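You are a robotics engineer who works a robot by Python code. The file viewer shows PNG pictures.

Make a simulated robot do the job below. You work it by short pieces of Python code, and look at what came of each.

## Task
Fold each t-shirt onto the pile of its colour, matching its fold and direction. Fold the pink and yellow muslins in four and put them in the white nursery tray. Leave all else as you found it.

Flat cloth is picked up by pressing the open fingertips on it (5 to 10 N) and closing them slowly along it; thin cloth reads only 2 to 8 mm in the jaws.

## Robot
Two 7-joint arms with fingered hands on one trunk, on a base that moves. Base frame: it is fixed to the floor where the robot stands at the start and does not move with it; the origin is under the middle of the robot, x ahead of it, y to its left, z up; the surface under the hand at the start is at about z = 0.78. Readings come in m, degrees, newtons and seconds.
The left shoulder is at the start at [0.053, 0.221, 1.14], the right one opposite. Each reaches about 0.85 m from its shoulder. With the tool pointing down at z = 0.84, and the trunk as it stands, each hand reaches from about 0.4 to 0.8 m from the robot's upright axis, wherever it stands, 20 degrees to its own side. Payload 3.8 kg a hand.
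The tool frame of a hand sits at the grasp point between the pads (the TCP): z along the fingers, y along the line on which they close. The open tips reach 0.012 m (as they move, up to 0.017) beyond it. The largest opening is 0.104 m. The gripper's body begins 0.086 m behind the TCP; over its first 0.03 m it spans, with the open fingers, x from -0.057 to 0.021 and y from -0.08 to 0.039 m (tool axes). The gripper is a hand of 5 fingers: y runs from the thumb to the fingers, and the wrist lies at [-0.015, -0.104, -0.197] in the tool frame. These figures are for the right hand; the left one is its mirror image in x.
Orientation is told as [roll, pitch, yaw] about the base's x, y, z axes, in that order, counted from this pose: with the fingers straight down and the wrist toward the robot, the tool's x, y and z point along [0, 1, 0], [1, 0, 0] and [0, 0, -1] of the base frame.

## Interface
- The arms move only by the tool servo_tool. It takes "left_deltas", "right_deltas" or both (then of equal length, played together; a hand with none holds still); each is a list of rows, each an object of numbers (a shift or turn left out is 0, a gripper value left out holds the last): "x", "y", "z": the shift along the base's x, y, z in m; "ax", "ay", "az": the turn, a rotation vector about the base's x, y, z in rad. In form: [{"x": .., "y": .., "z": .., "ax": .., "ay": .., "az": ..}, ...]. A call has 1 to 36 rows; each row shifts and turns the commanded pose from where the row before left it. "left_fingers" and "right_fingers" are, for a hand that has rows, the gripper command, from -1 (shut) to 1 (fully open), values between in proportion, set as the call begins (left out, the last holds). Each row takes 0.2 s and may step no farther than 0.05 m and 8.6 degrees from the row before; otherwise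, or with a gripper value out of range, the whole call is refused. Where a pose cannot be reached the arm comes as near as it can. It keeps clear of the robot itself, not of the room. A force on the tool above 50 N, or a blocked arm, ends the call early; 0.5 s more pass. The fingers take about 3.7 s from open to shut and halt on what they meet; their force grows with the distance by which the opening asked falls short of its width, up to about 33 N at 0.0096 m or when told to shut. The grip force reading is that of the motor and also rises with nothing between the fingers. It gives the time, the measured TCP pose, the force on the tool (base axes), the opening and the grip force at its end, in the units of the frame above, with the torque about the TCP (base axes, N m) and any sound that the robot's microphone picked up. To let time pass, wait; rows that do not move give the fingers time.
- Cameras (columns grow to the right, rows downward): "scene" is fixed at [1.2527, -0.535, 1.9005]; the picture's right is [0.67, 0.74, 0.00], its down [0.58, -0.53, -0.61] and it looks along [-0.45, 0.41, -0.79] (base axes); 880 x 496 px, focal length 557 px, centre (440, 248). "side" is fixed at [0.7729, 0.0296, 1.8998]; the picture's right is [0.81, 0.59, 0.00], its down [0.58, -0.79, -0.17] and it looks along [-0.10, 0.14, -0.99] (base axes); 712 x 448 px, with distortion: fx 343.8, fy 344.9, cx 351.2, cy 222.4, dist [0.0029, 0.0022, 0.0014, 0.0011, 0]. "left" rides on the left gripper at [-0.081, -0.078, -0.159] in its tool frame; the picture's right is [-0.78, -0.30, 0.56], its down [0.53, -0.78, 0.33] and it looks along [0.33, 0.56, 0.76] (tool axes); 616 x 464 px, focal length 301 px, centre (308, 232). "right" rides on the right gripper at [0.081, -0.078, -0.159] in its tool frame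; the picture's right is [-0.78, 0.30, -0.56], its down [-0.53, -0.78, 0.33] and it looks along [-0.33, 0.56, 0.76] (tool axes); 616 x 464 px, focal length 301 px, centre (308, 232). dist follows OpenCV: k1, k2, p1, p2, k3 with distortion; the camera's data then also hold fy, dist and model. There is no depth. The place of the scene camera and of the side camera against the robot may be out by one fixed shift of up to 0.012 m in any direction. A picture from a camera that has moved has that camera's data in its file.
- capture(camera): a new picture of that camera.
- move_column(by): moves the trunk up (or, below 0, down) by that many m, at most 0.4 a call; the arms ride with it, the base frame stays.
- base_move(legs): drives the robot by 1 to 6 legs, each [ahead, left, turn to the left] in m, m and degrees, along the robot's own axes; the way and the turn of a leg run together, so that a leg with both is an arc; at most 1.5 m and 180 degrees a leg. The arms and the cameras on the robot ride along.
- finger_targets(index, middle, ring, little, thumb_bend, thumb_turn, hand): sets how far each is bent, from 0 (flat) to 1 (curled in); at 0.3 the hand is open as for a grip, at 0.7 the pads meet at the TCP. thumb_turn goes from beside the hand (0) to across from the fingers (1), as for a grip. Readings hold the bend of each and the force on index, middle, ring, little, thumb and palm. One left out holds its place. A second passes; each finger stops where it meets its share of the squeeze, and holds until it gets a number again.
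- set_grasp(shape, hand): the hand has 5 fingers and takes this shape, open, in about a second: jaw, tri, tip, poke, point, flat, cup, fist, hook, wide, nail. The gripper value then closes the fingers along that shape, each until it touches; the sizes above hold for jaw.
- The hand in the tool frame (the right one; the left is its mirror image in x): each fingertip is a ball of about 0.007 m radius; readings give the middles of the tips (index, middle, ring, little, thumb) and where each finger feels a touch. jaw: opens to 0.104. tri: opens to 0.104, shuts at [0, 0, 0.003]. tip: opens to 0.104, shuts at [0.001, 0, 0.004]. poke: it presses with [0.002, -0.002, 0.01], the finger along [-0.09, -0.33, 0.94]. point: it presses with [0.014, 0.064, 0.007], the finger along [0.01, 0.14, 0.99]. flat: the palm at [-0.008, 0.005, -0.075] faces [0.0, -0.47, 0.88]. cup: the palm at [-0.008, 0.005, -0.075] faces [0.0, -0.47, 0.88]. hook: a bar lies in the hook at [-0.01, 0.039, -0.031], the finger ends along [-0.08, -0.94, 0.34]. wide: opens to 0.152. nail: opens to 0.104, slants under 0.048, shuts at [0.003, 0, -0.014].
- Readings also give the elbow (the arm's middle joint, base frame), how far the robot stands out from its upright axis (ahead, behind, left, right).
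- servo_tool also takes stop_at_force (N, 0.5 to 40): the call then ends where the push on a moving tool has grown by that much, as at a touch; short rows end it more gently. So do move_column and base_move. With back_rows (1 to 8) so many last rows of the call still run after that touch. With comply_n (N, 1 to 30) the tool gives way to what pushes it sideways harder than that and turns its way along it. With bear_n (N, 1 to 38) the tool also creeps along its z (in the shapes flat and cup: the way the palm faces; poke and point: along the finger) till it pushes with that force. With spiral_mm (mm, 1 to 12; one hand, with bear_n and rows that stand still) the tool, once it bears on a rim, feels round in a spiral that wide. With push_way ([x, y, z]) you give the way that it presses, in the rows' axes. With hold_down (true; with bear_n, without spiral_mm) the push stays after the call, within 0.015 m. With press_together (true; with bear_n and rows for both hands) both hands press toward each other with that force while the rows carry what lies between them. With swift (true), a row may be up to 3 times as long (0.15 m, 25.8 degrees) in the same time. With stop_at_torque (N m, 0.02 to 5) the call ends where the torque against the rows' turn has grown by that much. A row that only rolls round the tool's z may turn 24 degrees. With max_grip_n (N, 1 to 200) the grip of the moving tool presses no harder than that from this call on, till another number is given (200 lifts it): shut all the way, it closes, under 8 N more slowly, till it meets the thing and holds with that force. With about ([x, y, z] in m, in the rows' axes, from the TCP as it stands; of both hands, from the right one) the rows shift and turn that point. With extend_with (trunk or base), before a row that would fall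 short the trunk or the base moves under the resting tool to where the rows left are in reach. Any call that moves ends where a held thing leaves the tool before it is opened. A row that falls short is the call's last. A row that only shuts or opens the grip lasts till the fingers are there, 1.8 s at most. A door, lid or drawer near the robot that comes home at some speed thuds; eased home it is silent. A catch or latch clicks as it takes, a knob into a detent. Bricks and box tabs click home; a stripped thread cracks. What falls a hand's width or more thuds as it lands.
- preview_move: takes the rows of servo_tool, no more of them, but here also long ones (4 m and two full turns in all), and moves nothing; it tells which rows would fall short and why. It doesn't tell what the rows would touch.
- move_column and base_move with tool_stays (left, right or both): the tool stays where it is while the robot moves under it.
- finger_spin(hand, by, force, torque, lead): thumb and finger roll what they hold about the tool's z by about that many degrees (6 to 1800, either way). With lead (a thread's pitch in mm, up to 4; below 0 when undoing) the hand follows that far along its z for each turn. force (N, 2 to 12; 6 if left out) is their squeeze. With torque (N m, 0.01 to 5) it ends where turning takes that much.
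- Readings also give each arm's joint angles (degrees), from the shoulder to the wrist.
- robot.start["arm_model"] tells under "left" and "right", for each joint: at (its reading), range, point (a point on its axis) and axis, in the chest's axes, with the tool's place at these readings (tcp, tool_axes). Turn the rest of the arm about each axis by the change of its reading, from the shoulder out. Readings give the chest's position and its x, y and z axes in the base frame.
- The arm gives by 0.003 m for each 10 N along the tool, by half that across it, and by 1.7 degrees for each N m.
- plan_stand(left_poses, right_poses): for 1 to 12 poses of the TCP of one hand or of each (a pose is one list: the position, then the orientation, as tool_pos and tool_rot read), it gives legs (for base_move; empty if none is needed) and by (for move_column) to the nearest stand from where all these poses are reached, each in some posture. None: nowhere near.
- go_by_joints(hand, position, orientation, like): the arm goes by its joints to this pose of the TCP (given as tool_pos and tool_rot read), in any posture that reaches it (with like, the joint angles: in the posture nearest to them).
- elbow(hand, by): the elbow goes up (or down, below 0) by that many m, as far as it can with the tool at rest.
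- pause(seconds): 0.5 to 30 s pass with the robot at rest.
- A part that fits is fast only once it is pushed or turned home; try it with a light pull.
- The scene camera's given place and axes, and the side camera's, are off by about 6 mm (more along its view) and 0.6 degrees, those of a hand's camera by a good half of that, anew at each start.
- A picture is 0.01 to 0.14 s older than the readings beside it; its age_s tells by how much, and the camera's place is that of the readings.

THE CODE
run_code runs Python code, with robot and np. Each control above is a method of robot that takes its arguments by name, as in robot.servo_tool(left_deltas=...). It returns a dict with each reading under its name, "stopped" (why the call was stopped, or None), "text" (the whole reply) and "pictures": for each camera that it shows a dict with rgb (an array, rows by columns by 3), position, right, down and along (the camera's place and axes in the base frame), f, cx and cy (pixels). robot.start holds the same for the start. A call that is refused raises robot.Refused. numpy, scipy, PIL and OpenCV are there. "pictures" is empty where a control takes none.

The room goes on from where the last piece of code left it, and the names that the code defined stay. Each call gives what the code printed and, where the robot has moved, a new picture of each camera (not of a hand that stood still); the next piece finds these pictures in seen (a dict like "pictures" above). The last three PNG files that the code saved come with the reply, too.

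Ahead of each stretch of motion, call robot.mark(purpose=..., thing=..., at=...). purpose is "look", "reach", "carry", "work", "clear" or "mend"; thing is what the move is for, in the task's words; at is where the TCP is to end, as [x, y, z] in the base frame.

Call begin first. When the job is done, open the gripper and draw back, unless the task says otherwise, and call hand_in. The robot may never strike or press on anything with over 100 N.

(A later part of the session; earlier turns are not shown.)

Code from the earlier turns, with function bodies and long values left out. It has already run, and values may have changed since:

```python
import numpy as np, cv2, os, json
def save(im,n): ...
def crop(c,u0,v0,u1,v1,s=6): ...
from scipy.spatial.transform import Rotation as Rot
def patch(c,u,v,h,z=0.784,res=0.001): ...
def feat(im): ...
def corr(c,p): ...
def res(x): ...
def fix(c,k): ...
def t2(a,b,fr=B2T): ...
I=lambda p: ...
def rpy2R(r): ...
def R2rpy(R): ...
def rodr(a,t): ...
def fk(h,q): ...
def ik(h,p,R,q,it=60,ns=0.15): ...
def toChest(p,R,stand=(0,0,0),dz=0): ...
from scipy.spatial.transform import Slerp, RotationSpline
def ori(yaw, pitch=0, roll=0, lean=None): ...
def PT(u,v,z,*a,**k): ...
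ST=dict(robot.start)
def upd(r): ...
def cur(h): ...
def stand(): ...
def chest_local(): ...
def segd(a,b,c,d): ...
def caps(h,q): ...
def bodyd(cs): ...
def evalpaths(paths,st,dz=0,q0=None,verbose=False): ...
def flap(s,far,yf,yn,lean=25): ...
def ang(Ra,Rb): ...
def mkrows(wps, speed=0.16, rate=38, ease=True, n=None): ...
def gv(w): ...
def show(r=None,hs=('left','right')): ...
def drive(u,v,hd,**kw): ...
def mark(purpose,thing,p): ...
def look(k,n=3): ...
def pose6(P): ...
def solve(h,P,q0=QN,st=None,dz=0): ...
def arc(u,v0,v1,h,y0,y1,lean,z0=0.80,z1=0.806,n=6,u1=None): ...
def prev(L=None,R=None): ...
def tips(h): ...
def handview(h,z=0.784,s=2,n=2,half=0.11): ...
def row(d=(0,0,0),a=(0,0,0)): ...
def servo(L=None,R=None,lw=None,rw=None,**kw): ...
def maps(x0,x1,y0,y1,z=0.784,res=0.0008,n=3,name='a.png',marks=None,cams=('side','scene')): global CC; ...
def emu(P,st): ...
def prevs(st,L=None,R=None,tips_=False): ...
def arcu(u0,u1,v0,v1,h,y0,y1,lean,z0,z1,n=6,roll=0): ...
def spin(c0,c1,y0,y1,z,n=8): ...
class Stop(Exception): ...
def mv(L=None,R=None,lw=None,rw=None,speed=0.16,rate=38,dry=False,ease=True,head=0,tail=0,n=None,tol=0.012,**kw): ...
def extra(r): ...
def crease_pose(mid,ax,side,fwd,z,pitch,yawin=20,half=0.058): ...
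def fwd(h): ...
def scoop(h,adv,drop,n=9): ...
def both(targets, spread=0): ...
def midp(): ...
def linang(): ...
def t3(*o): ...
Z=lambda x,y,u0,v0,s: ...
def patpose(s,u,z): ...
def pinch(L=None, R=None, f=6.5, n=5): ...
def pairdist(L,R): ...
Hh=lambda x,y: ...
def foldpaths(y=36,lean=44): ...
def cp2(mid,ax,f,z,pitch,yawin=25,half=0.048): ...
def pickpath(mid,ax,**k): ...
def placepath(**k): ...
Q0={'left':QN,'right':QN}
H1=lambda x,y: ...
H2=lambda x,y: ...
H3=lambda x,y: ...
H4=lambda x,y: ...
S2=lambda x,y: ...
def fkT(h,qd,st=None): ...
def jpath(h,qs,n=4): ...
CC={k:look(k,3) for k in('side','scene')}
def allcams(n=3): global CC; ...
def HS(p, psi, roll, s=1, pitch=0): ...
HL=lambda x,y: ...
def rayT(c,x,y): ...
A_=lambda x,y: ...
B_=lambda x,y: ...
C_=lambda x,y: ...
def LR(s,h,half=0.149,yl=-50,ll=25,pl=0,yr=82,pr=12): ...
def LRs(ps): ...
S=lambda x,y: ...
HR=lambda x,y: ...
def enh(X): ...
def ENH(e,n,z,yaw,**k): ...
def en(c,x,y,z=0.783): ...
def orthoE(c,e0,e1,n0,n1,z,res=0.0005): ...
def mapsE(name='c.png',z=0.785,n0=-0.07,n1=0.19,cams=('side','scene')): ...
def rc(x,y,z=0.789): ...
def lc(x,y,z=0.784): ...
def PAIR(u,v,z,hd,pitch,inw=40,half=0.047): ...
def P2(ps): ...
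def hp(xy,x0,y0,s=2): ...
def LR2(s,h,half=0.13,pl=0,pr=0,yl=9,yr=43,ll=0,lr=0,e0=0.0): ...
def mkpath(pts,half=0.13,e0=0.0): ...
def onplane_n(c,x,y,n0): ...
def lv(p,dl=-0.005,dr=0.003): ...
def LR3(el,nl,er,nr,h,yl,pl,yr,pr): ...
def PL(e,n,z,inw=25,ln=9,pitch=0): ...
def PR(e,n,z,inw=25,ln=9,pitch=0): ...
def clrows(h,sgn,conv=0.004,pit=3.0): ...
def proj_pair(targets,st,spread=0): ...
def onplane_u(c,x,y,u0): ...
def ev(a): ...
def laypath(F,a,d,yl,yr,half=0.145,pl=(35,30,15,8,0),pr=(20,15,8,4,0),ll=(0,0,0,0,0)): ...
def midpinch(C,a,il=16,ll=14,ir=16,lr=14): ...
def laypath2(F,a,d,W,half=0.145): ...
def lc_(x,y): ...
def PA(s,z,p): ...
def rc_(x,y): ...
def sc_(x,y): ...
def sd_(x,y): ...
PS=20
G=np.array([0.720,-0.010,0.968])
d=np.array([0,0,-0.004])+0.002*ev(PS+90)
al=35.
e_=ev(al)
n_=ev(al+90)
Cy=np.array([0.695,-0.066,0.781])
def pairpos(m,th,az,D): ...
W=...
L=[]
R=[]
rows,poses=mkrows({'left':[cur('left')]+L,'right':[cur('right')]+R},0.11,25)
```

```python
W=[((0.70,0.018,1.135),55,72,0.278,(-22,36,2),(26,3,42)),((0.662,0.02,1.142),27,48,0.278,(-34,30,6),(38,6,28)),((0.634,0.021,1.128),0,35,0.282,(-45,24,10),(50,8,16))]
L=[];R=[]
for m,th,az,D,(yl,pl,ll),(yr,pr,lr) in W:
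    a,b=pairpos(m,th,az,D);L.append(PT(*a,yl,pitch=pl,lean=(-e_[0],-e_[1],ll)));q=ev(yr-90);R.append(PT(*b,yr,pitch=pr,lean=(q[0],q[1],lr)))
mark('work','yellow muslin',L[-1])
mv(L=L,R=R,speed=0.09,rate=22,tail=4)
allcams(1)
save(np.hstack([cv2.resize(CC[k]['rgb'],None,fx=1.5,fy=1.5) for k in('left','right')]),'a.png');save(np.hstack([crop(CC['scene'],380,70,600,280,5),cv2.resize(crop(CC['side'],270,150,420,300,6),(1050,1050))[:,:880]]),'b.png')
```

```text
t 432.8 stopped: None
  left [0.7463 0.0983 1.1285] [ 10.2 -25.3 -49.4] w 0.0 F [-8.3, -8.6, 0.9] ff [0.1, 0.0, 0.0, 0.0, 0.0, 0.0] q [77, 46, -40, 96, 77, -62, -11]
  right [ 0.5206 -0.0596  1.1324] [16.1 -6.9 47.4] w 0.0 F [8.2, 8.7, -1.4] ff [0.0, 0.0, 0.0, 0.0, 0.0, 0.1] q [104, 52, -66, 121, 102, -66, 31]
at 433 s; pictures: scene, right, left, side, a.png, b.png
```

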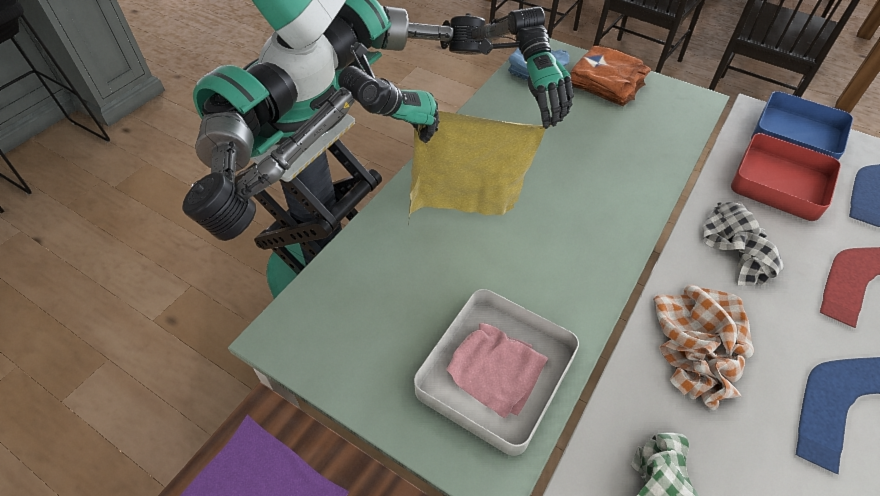

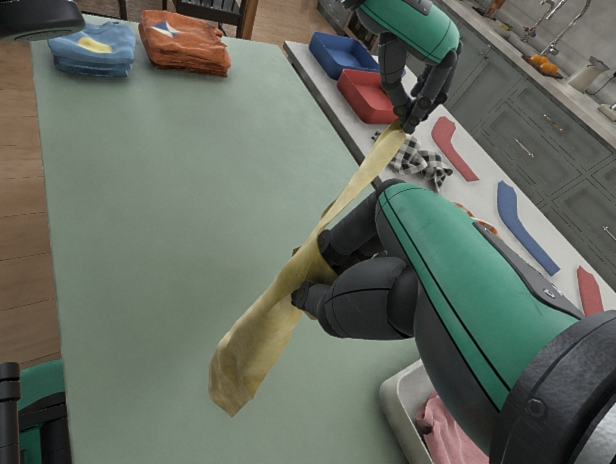

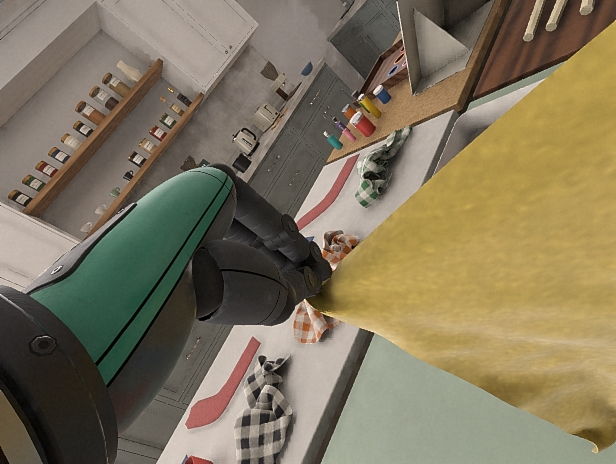

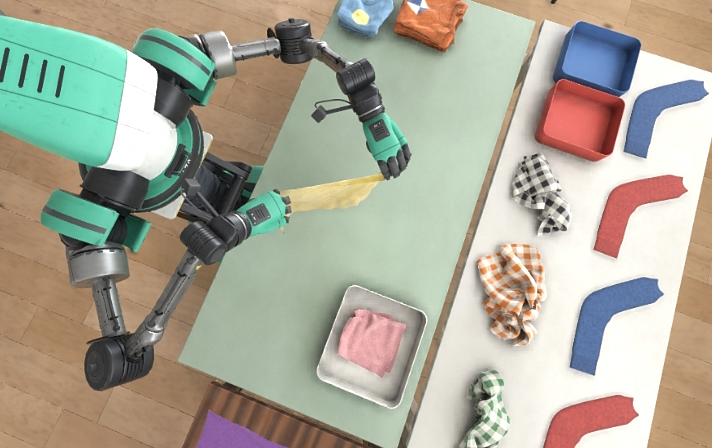

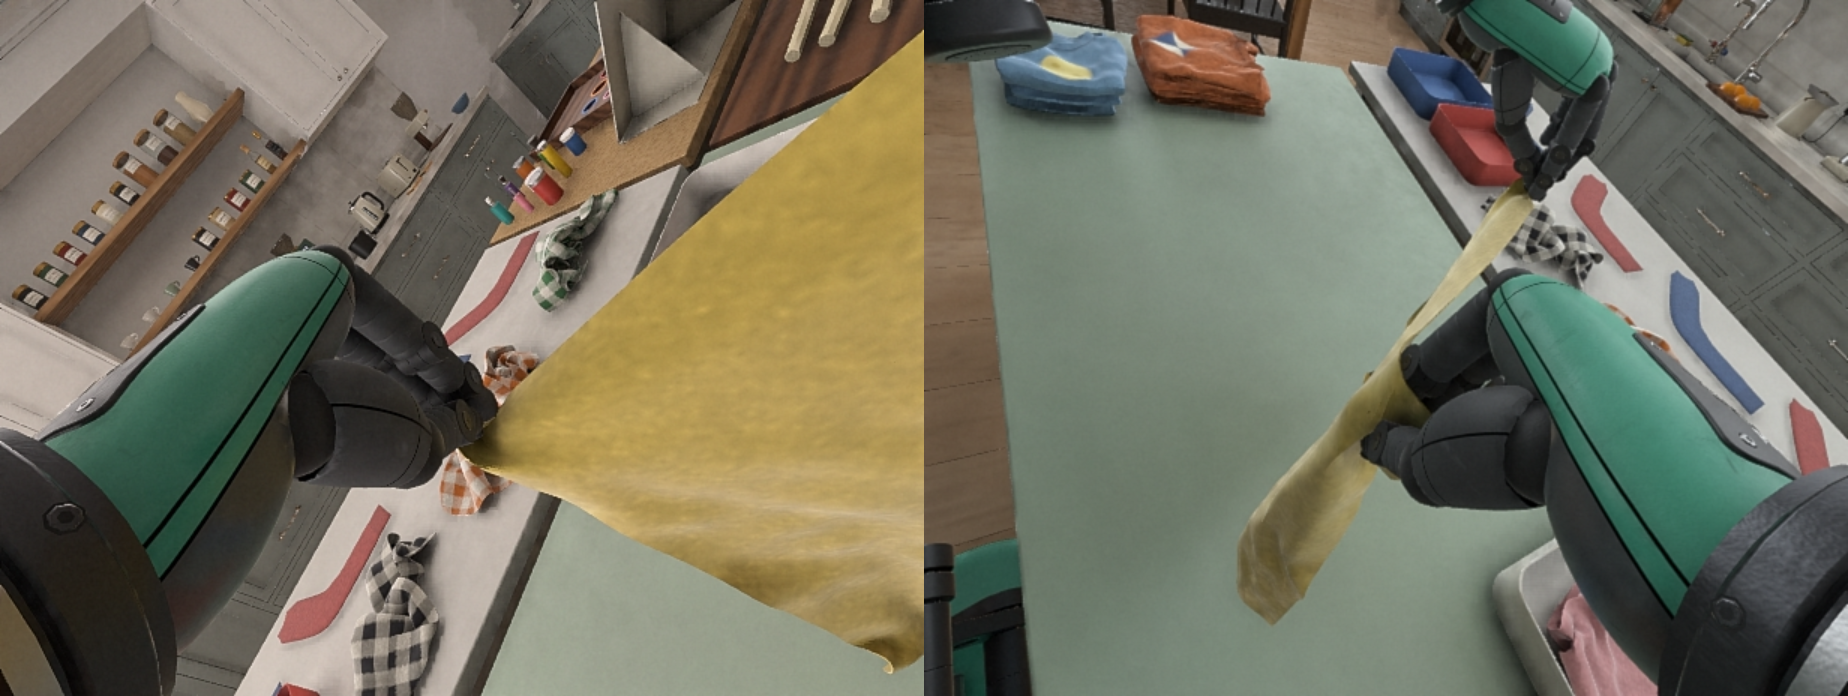

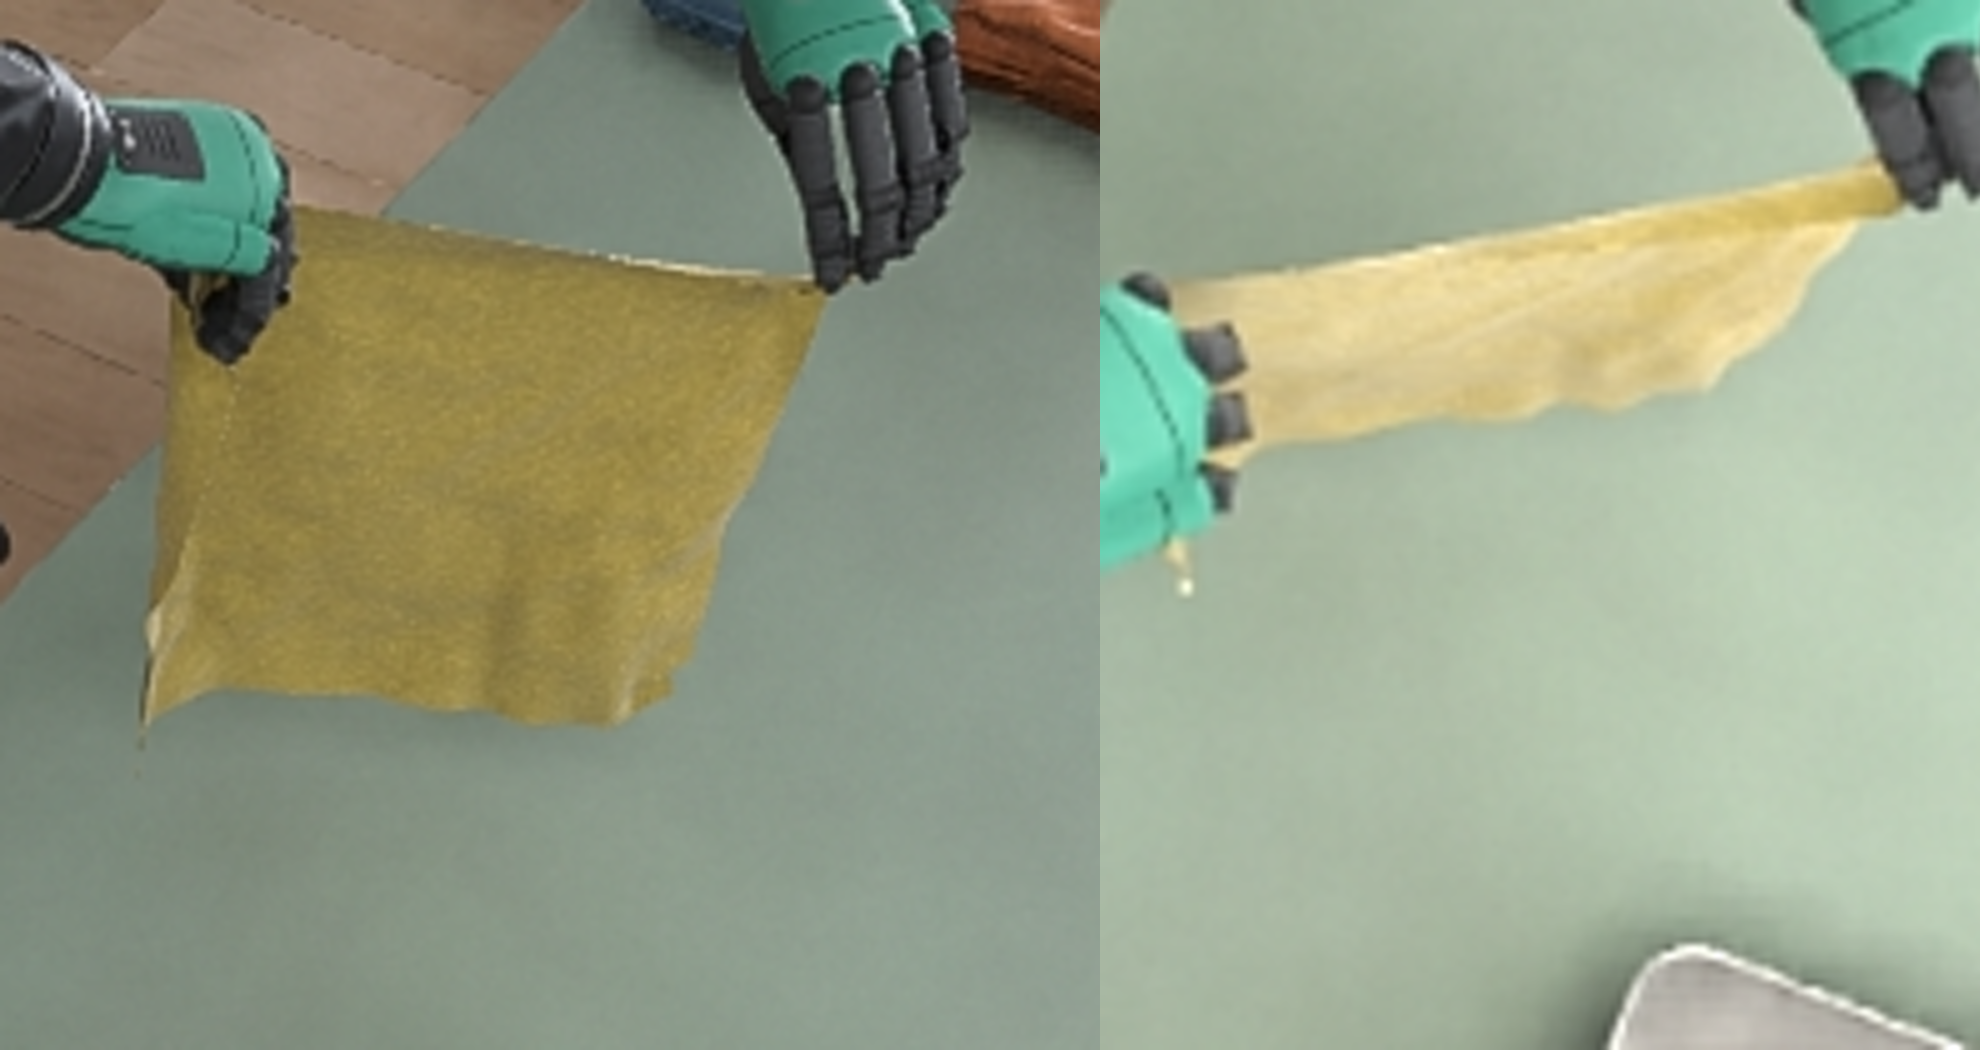

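```python
def laypath3(Cy,a,W,half=0.137):
    e=ev(a);n=ev(a+90);F=Cy+0.081*n;out=[]
    for s,h,yl,pl,ll,yr,pr,lr in W:
        m=F-s*n+[0,0,h];q=ev(yr-90)
        out.append((PT(*(m+half*e),yl,pitch=pl,lean=(-e[0],-e[1],ll)),PT(*(m-half*e+[0,0,0.005]),yr,pitch=pr,lean=(q[0],q[1],lr))))
    return out
for a,C,yr in[(45,(0.705,-0.06),12),(48,(0.715,-0.055),5)]:
    C=np.array([*C,0.781])
    WM=[(-0.025,0.345,a-85,24,10,yr,12,28),(0.075,0.25,a-85,22,15,yr,10,20),(0.215,0.15,a-85,20,20,yr,8,10),(0.08,0.085,a-85,8,10,yr,3,5),(0.03,0.02,a-85,0,0,yr,0,0)]
    ps=laypath3(C,a,WM)
    print(a,evalpaths(P2(ps),stand(),verbose=True),evalpaths(P2(midpinch(C,a)),stand(),q0=Q0,verbose=True))
    prev(*LRs(ps))
    nn=ev(a+90);print('crease to tray corner',(np.array([0.762,-0.186,0])-(C-0.081*nn))@(-nn))
```

```text
left [0.727 0.112 1.126] [ 77.  51. -42. 104.  73. -61.  -2.] 0.0
left [0.798 0.041 1.031] [ 75.  36. -53.  91.  56. -52.  -2.] 0.0
left [ 0.897 -0.058  0.931] [ 80.   7. -61.  47.  50. -34. -13.] 0.0
left [0.801 0.038 0.866] [ 69.  29. -60.  75.  54. -50.  -4.] 0.0
left [0.766 0.073 0.801] [ 65.  31. -59.  71.  66. -54. -10.] 0.0
right [ 0.533 -0.082  1.131] [106.  61. -68. 138.  74. -68.  84.] 0.0
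right [ 0.604 -0.153  1.036] [ 94.  68. -75. 130.  67. -58.  65.] 0.0
right [ 0.703 -0.252  0.936] [ 86.  66. -80. 108.  66. -48.  41.] 0.0
right [ 0.607 -0.156  0.871] [ 80.  58. -85. 125.  43. -62.  66.] 0.0
right [ 0.572 -0.121  0.806] [ 73.  49. -89. 124.  31. -70.  72.] 0.0
left [ 0.67  -0.025  0.793] [ 37.  11. -47.  99.  -9. -88.  79.] 0.0
left [ 0.67  -0.025  0.881] [  43.    9.  -44.  105.   -5. -100.   74.] 0.0
right [ 0.74  -0.095  0.799] [ 63.  15. -43.  51.  79. -69. -42.] 0.0
right [ 0.74  -0.095  0.887] [ 68.  19. -43.  60.  80. -76. -33.] 0.0
45 {'mg': 6, 'er': np.float64(0.0), 'body': np.float64(0.097), 'arms': np.float64(0.15), 'elb': np.float64(1.01)} {'mg': 15, 'er': np.float64(0.0), 'body': np.float64(0.15), 'arms': np.float64(0.018), 'elb': np.float64(0.89)}
every row is in reach
left fingertips at the last pose, as now bent (base frame): [[0.723, 0.267, 0.796], [0.729, 0.284, 0.795], [0.733, 0.301, 0.801], [0.741, 0.314, 0.813], [0.723, 0.276, 0.8]]
right fingertips at the last pose, as now bent (base frame): [[0.581, 0.041, 0.803], [0.591, 0.025, 0.802], [0.594, 0.008, 0.807], [0.602, -0.005, 0.819], [0.582, 0.031, 0.805]]
crease to tray corner 0.0484005409571382
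left [0.728 0.118 1.126] [ 77.  52. -42. 105.  70. -61.   2.] 0.0
left [0.802 0.051 1.031] [ 75.  37. -53.  91.  53. -52.   1.] 0.0
left [ 0.906 -0.043  0.931] [ 80.   7. -62.  44.  48. -34. -10.] 0.0
left [0.806 0.047 0.866] [ 69.  29. -60.  75.  52. -51.  -0.] 0.0
left [0.769 0.081 0.801] [ 65.  31. -59.  71.  64. -54.  -7.] 0.0
right [ 0.545 -0.086  1.131] [108.  59. -70. 138.  70. -73.  92.] 0.0
right [ 0.619 -0.153  1.036] [ 97.  65. -77. 129.  61. -62.  75.] 0.0
right [ 0.723 -0.246  0.936] [ 88.  61. -83. 105.  59. -51.  52.] 0.0
right [ 0.623 -0.156  0.871] [ 82.  55. -86. 122.  40. -66.  73.] 0.0
right [ 0.585 -0.123  0.806] [ 75.  46. -90. 121.  30. -74.  79.] 0.0
left [ 0.678 -0.022  0.793] [ 38.  10. -47.  96. -10. -89.  81.] 0.0
left [ 0.678 -0.022  0.881] [  44.    8.  -44.  103.   -6. -101.   76.] 0.0
right [ 0.752 -0.088  0.799] [ 68.  10. -43.  40.  80. -71. -50.] 0.0
right [ 0.752 -0.088  0.887] [ 72.  14. -43.  51.  81. -77. -39.] 0.0
48 {'mg': 6, 'er': np.float64(0.0), 'body': np.float64(0.102), 'arms': np.float64(0.132), 'elb': np.float64(1.01)} {'mg': 14, 'er': np.float64(0.0), 'body': np.float64(0.15), 'arms': np.float64(0.018), 'elb': np.float64(0.9)}
every row is in reach
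left fingertips at the last pose, as now bent (base frame): [[0.724, 0.276, 0.796], [0.729, 0.293, 0.795], [0.733, 0.31, 0.801], [0.74, 0.323, 0.813], [0.724, 0.285, 0.8]]
right fingertips at the last pose, as now bent (base frame): [[0.595, 0.042, 0.803], [0.604, 0.025, 0.802], [0.605, 0.009, 0.807], [0.611, -0.005, 0.819], [0.595, 0.033, 0.805]]
crease to tray corner 0.04158391623044802
at 434 s; pictures: scene, side
```

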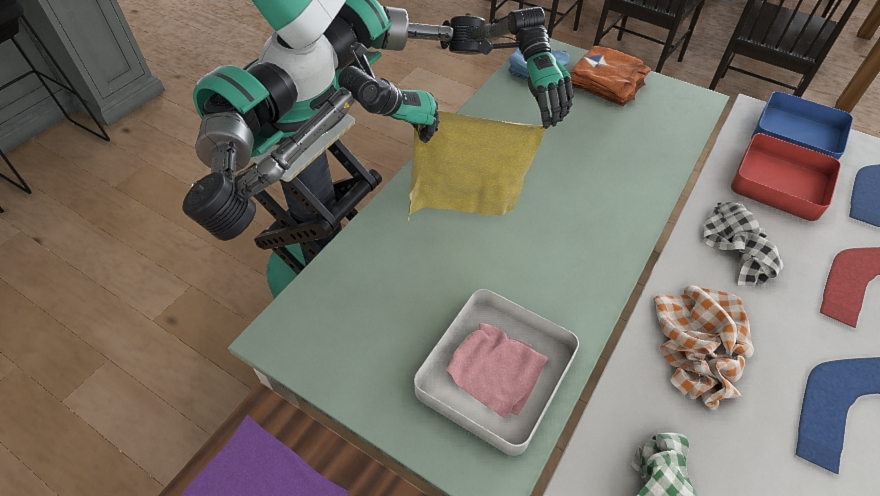

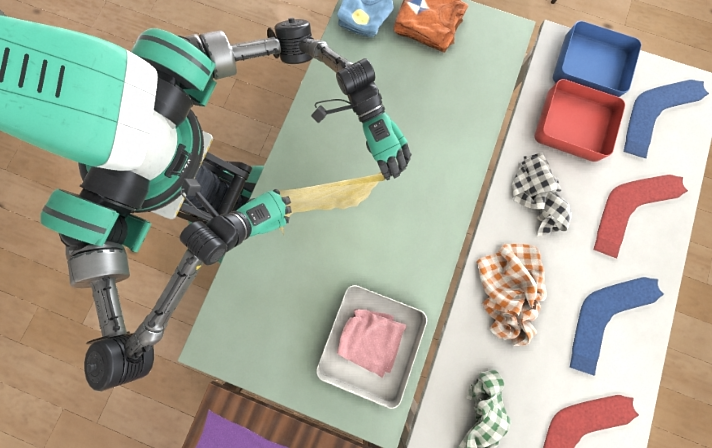

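```python
al=46.;e_=ev(al);n_=ev(al+90);Cy=np.array([0.692,-0.042,0.781]);Mb=Cy-0.081*n_
WM=[(-0.022,0.345,al-88,22,6,8,2,16),(0.075,0.25,al-86,22,14,8,4,14),(0.215,0.15,al-85,20,20,8,5,10),(0.08,0.085,al-85,8,10,8,2,5),(0.03,0.02,al-85,0,0,8,0,0)]
ps=laypath3(Cy,al,WM,half=0.137)
print(evalpaths(P2(ps),stand(),verbose=True))
(pl_,Rl_),(pr_,Rr_)=cur('left'),cur('right');b=(pl_-pr_)/np.linalg.norm(pl_-pr_)
Rm=lambda A,B,f: Slerp([0,1],Rot.from_matrix([A,B]))(f).as_matrix()
L=[(pl_+0.2*(ps[0][0][0]-pl_)-0.004*b,Rm(Rl_,ps[0][0][1],0.15)),ps[0][0]];R=[(pr_+0.2*(ps[0][1][0]-pr_)+0.004*b,Rm(Rr_,ps[0][1][1],0.15)),ps[0][1]]
print([np.linalg.norm(a[0]-c[0]).round(3) for a,c in zip([cur('left')]+L,[cur('right')]+R)])
mv(L=L,R=R,speed=0.06,rate=25,tail=4)
allcams(1)
save(np.hstack([cv2.resize(CC[k]['rgb'],None,fx=1.5,fy=1.5) for k in('left','right')]),'a.png');save(np.hstack([crop(CC['scene'],380,70,600,280,5),cv2.resize(crop(CC['side'],270,150,420,300,6),(1050,1050))[:,:880]]),'b.png')
```

```text
left [0.713 0.128 1.126] [ 77.  53. -40. 102.  80. -64.  -5.] 0.0
left [0.783 0.061 1.031] [ 73.  41. -51.  95.  58. -52.  -2.] 0.0
left [ 0.884 -0.037  0.931] [ 77.  13. -61.  56.  46. -37.  -8.] 0.0
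left [0.786 0.057 0.866] [ 67.  33. -59.  81.  53. -51.  -1.] 0.0
left [0.75  0.092 0.801] [ 63.  35. -59.  76.  65. -54.  -8.] 0.0
right [ 0.523 -0.069  1.131] [118.  48. -75. 129.  84. -81.  82.] 0.0
right [ 0.593 -0.136  1.036] [104.  60. -82. 129.  69. -69.  70.] 0.0
right [ 0.693 -0.234  0.936] [ 92.  63. -86. 110.  63. -52.  50.] 0.0
right [ 0.596 -0.14   0.871] [ 85.  55. -90. 126.  41. -67.  75.] 0.0
right [ 0.56  -0.105  0.806] [ 77.  45. -94. 125.  29. -75.  81.] 0.0
{'mg': 15, 'er': np.float64(0.0), 'body': np.float64(0.09), 'arms': np.float64(0.139), 'elb': np.float64(1.01)}
[np.float64(0.275), np.float64(0.266), np.float64(0.274)]
t 437.1 stopped: None
  left [0.7152 0.1304 1.1257] [  7.1 -22.1 -44.8] w 0.0 F [-1.8, -2.6, 0.4] ff [0.0, 0.0, 0.0, 0.0, 0.0, 0.0] q [75, 52, -37, 102, 79, -66, -6]
  right [ 0.5206 -0.069   1.132 ] [16.4 -2.4  8. ] w 0.0 F [1.9, 2.7, -0.9] ff [0.0, 0.0, 0.0, 0.1, 0.1, 0.1] q [117, 48, -73, 130, 84, -82, 82]
at 438 s; pictures: scene, right, left, side, a.png, b.png
```

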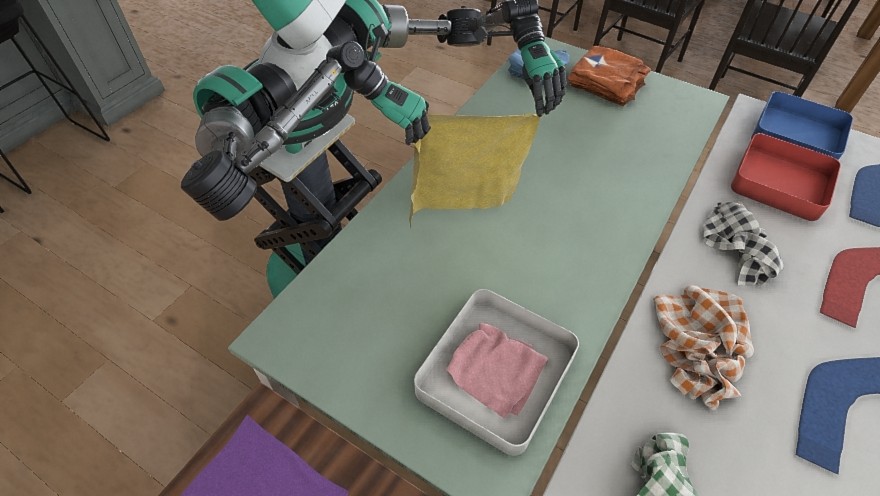

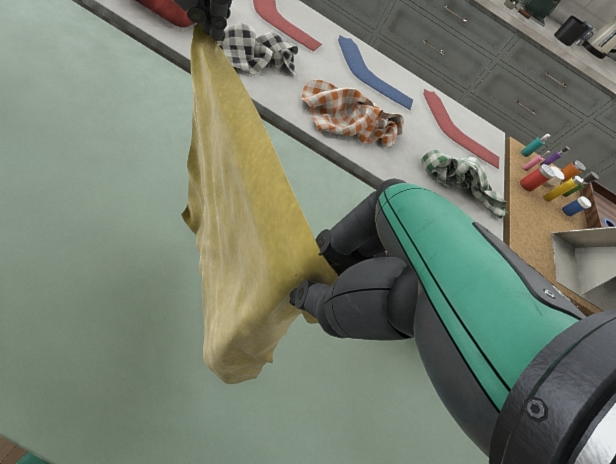

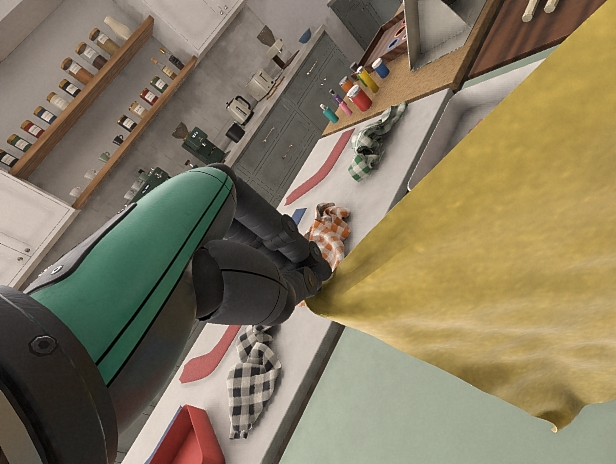

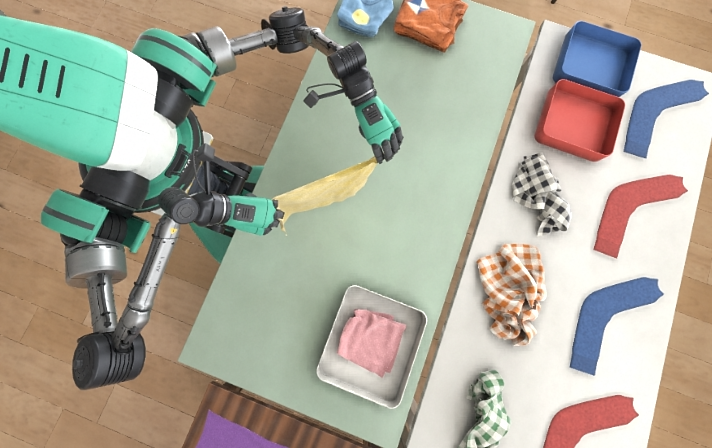

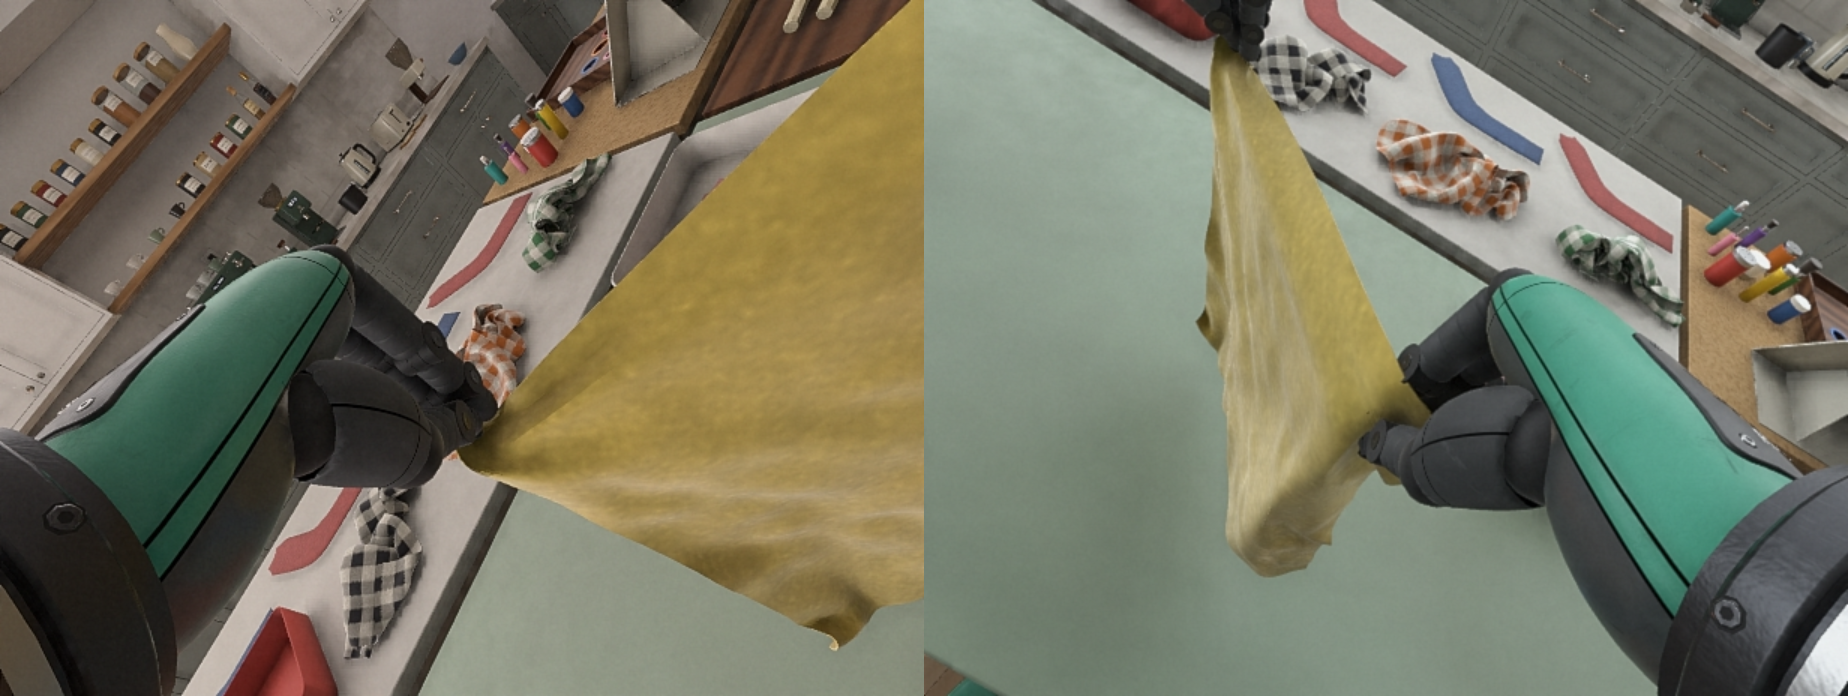

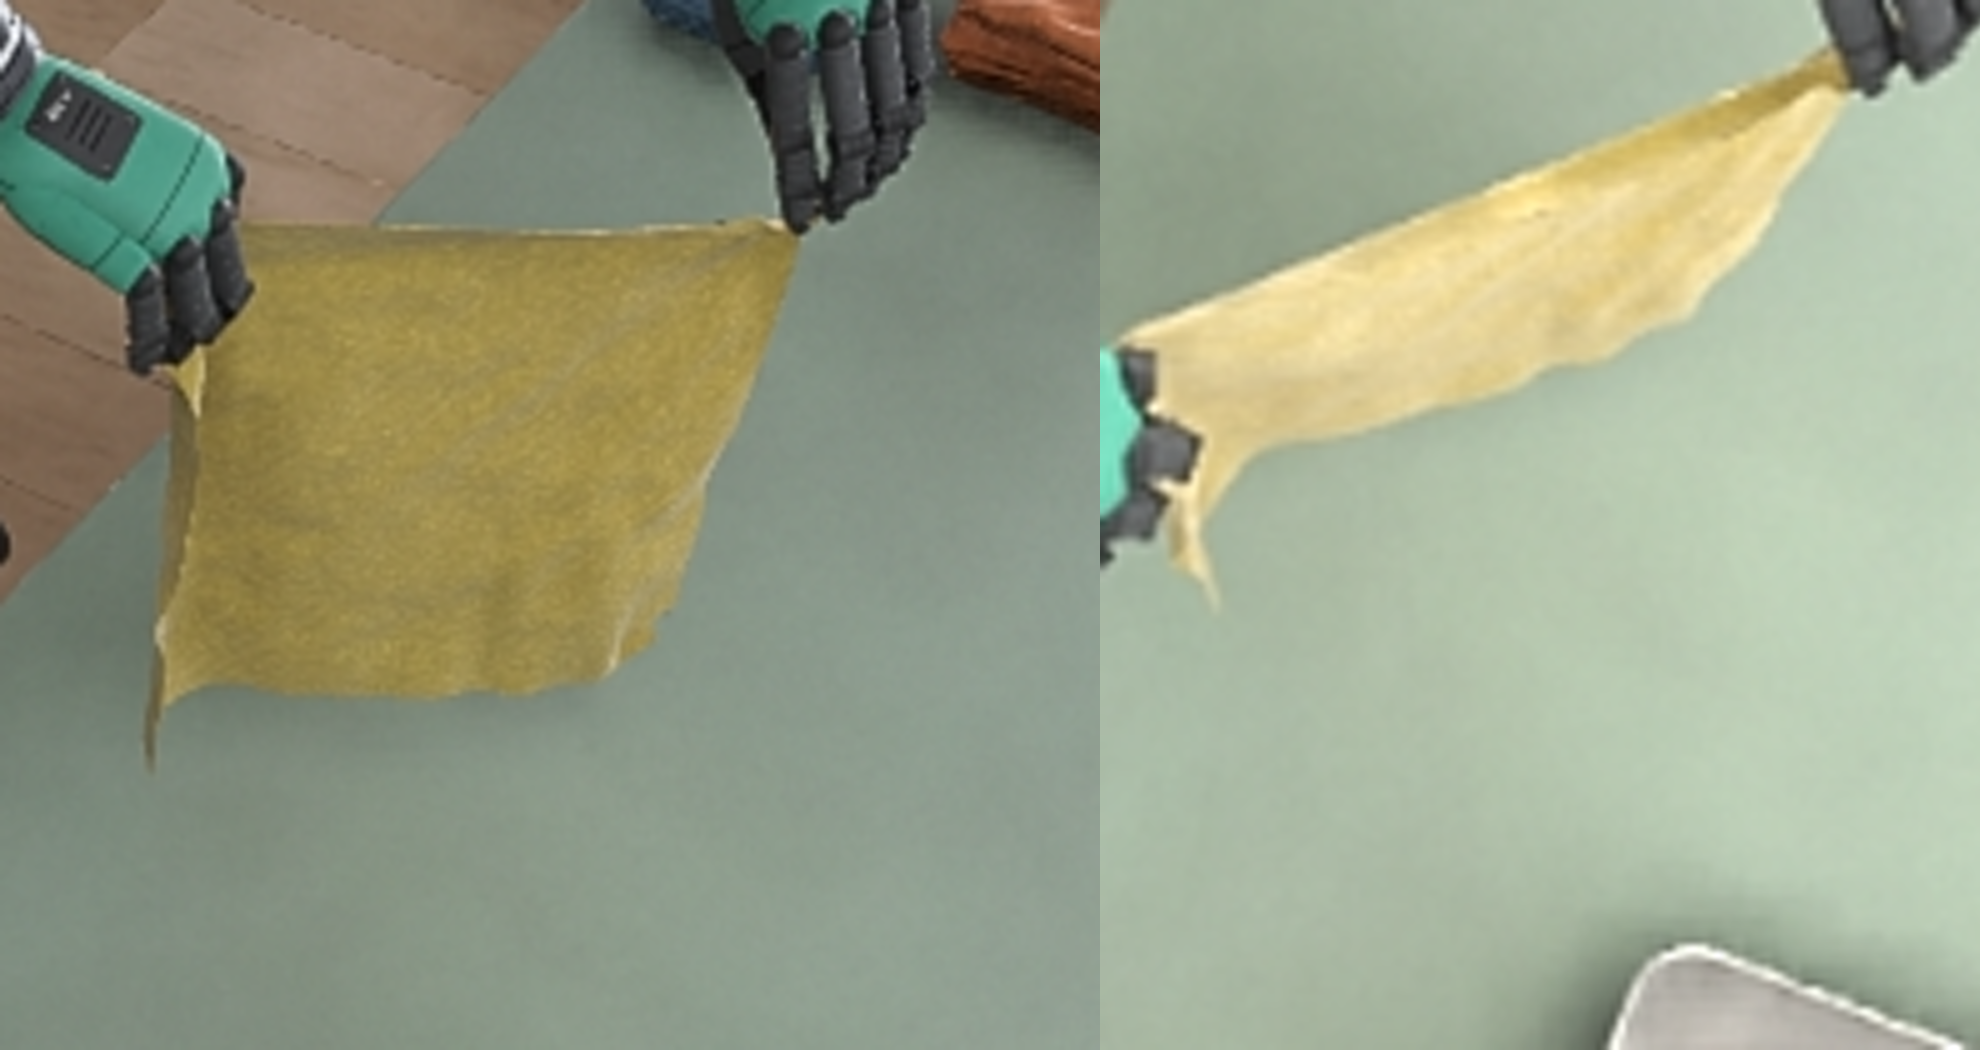

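```python
allcams(2)
save(np.hstack([crop(CC['right'],160,170,330,400,4.5),cv2.resize(crop(CC['scene'],395,130,465,240,9),(659,1035))]),'a.png')
def sc_(x,y): return (CC['scene'],380+(x+.5)/5-.5,70+(y+.5)/5-.5)
def sd_(x,y): return (CC['side'],270+(x-1100+.5)/7-.5,150+(y+.5)/7-.5)
print('near bottom',enh(t3(sc_(153,772),sd_(1218,610))),enh(t3(sc_(153,772),(CC['right'],272,362))))
print('far bottom',enh(t3((CC['left'],555,432),(CC['right'],181,215))))
print('mid bottom',enh(t3(sc_(610,676),sd_(1692,316))))
print('hands',enh(cur('left')[0]),enh(cur('right')[0]))
for lr in(-10,-20):
    WM=[(-0.022,0.335,al-88,22,6,10,8,lr),(0.075,0.25,al-86,22,14,10,6,lr),(0.215,0.15,al-85,20,20,10,5,lr),(0.08,0.085,al-85,8,10,10,2,lr),(0.03,0.02,al-85,0,0,10,0,lr)]
    ps=laypath3(Cy,al,WM[:1],half=0.137)+laypath3(Cy+0.03*e_,al,WM[1:],half=0.137)
    print(evalpaths(P2(ps),stand(),verbose=True));prev(*LRs(ps))
```

```text
[ 0.52  -0.115  0.855] [[0.4, 0.1], [-0.3, 0.0]]
[ 0.531 -0.117  0.867] [[3.3, -0.6], [1.2, 6.5]]
near bottom [-0.172  0.154  0.074] [-0.166  0.145  0.086]
[0.666 0.129 0.85 ] [[0.4, 0.4], [0.2, -0.1]]
far bottom [0.105 0.219 0.069]
[0.667 0.093 0.82 ] [[-0.3, -0.0], [0.3, 0.0]]
mid bottom [0.08  0.193 0.039]
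hands [0.14  0.184 0.345] [-0.138  0.186  0.351]
left [0.713 0.128 1.116] [ 75.  54. -39. 103.  80. -63.  -5.] 0.0
left [0.804 0.082 1.031] [ 74.  40. -49.  89.  62. -52.  -9.] 0.0
left [ 0.904 -0.015  0.931] [ 78.  11. -59.  48.  52. -35. -18.] 0.0
left [0.807 0.079 0.866] [ 68.  32. -57.  75.  57. -50.  -8.] 0.0
left [0.771 0.114 0.801] [ 64.  34. -57.  69.  68. -55. -15.] 0.0
right [ 0.523 -0.069  1.121] [133.  34. -88. 127.  80. -92.  79.] 0.0
right [ 0.613 -0.115  1.036] [120.  41. -97. 122.  64. -81.  69.] 0.0
right [ 0.714 -0.212  0.936] [ 105.   50. -100.  106.   53.  -63.   54.] 0.0
right [ 0.617 -0.118  0.871] [  96.   40. -100.  119.   41.  -77.   74.] 0.0
right [ 0.581 -0.084  0.806] [  86.   33. -102.  117.   33.  -81.   81.] 0.0
{'mg': 17, 'er': np.float64(0.0), 'body': np.float64(0.043), 'arms': np.float64(0.118), 'elb': np.float64(1.01)}
every row is in reach
left fingertips at the last pose, as now bent (base frame): [[0.717, 0.305, 0.796], [0.722, 0.322, 0.795], [0.726, 0.339, 0.801], [0.734, 0.352, 0.813], [0.716, 0.314, 0.8]]
right fingertips at the last pose, as now bent (base frame): [[0.582, 0.078, 0.801], [0.59, 0.061, 0.803], [0.594, 0.047, 0.811], [0.6, 0.036, 0.825], [0.583, 0.07, 0.804]]
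left [0.713 0.128 1.116] [ 75.  54. -39. 103.  80. -63.  -5.] 0.0
left [0.804 0.082 1.031] [ 74.  40. -49.  89.  62. -52.  -9.] 0.0
left [ 0.904 -0.015  0.931] [ 78.  11. -59.  48.  52. -35. -18.] 0.0
left [0.807 0.079 0.866] [ 68.  32. -57.  75.  57. -50.  -8.] 0.0
left [0.771 0.114 0.801] [ 64.  34. -57.  69.  68. -55. -15.] 0.0
right [ 0.523 -0.069  1.121] [138.  27. -92. 124.  81. -96.  76.] 0.0
right [ 0.613 -0.115  1.036] [ 125.   34. -102.  120.   64.  -86.   69.] 0.0
right [ 0.714 -0.212  0.936] [ 109.   44. -106.  106.   48.  -69.   56.] 0.0
right [ 0.617 -0.118  0.871] [ 100.   33. -106.  116.   42.  -85.   74.] 0.0
right [ 0.581 -0.084  0.806] [  91.   25. -107.  113.   35.  -88.   81.] 0.0
{'mg': 19, 'er': np.float64(0.0), 'body': np.float64(0.037), 'arms': np.float64(0.104), 'elb': np.float64(1.01)}
every row is in reach
left fingertips at the last pose, as now bent (base frame): [[0.717, 0.305, 0.796], [0.722, 0.322, 0.795], [0.726, 0.339, 0.801], [0.734, 0.352, 0.813], [0.716, 0.314, 0.8]]
right fingertips at the last pose, as now bent (base frame): [[0.583, 0.078, 0.8], [0.591, 0.061, 0.805], [0.593, 0.048, 0.815], [0.599, 0.039, 0.832], [0.583, 0.07, 0.804]]
at 438 s; pictures: scene, side, a.png
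```

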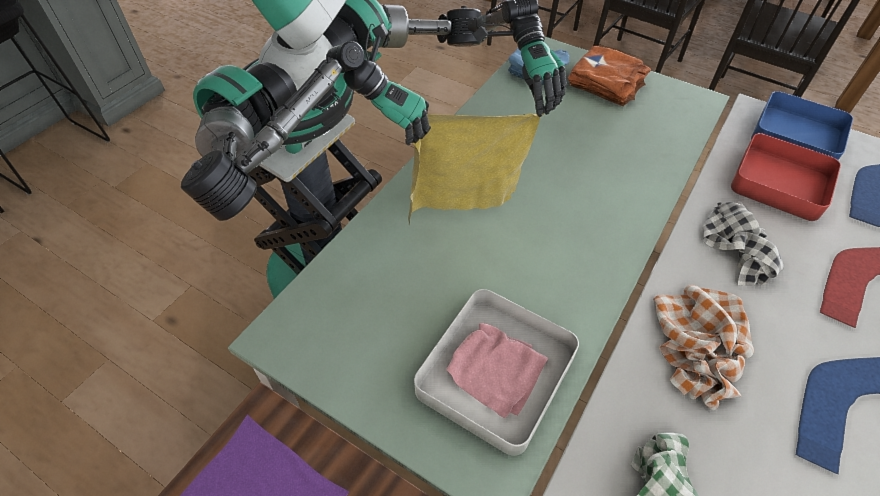

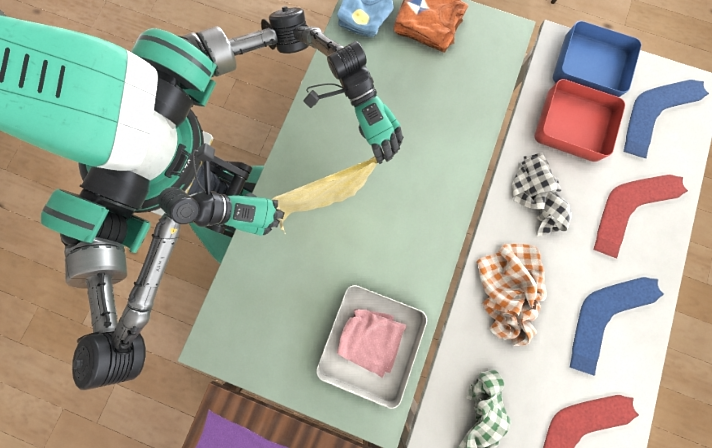

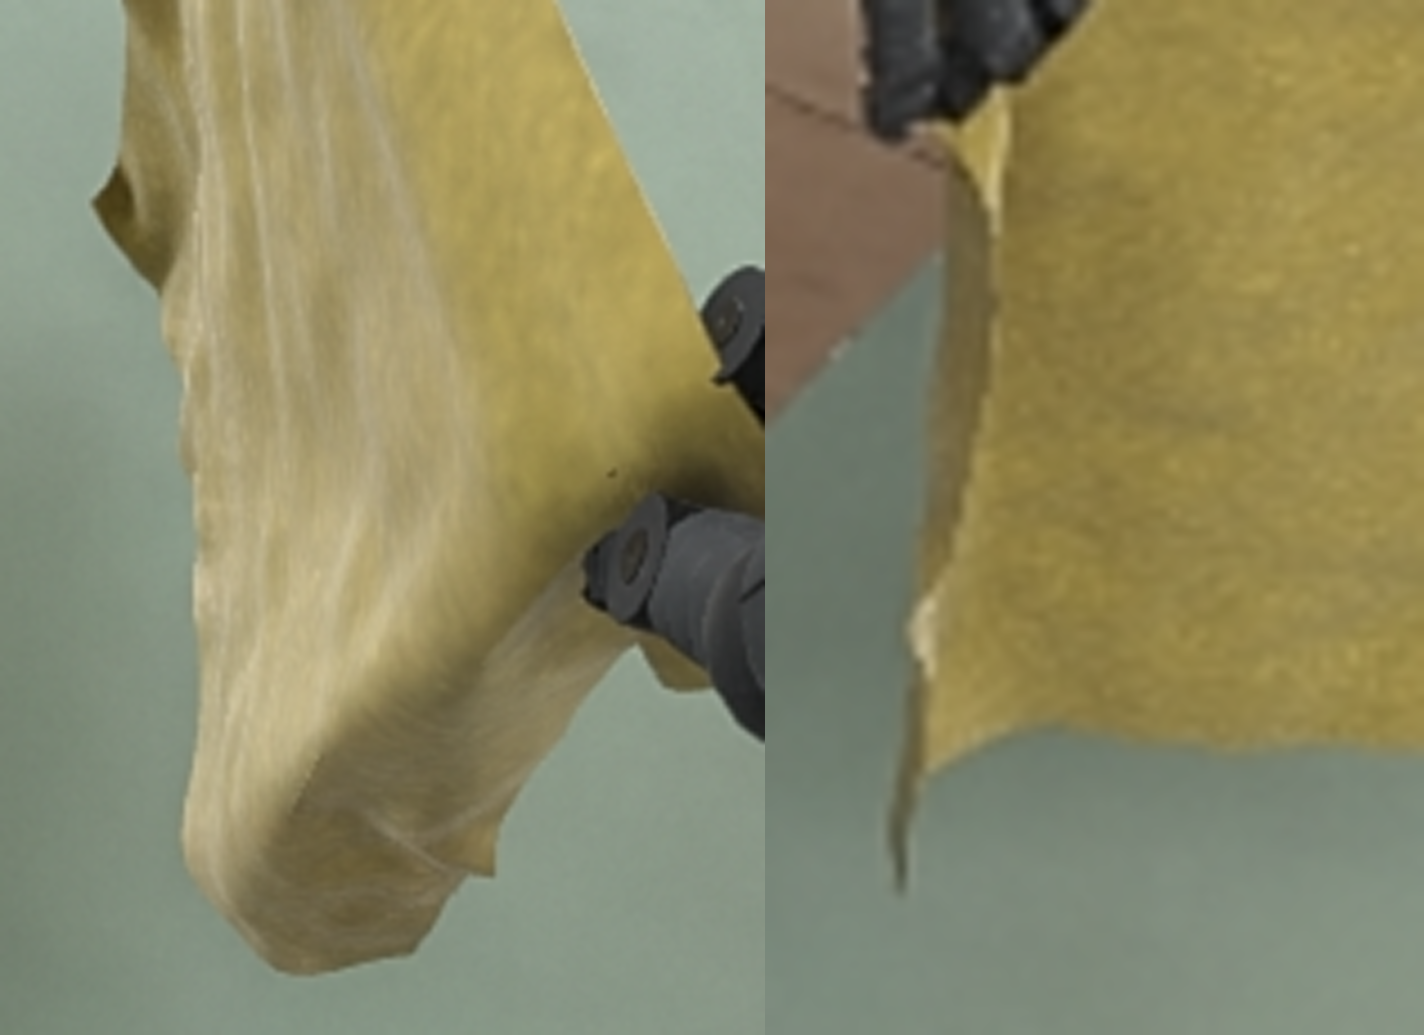

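```python
def YL(e,n,h,yl,pl,ll): return ENH(e,n,0.781+h,yl,pitch=pl,lean=(-e_[0],-e_[1],ll))
def YR(e,n,h,yr,pr,lr): q=ev(yr-90);return ENH(e,n,0.786+h,yr,pitch=pr,lean=(q[0],q[1],lr))
L=[YL(0.140,0.184,0.348,al-88,22,6)];R=[YR(-0.130,0.180,0.318,8,8,-14)]
print(evalpaths({'left':L,'right':R},stand()))
mv(L=L,R=R,speed=0.06,rate=22,tail=4)
allcams(1)
save(np.hstack([cv2.resize(CC[k]['rgb'],None,fx=1.5,fy=1.5) for k in('left','right')]),'a.png');save(np.hstack([crop(CC['scene'],380,70,600,280,5),cv2.resize(crop(CC['side'],270,150,420,300,6),(1050,1050))[:,:880]]),'b.png')
```

```text
{'mg': 18, 'er': np.float64(0.0), 'body': np.float64(0.052), 'arms': np.float64(0.132), 'elb': np.float64(1.09)}
t 441.0 stopped: None
  left [0.7163 0.1313 1.1286] [  6.6 -21.9 -44.6] w 0.0 F [-0.1, 0.1, -0.3] ff [0.1, 0.1, 0.0, 0.1, 0.1, 0.0] q [76, 52, -37, 101, 79, -66, -6]
  right [ 0.5307 -0.0674  1.1042] [-14.3  -7.6  10. ] w 0.0 F [0.2, 0.2, 0.0] ff [0.1, 0.0, 0.0, 0.0, 0.0, 0.0] q [126, 30, -85, 126, 74, -100, 79]
at 441 s; pictures: scene, right, side, a.png, b.png
```

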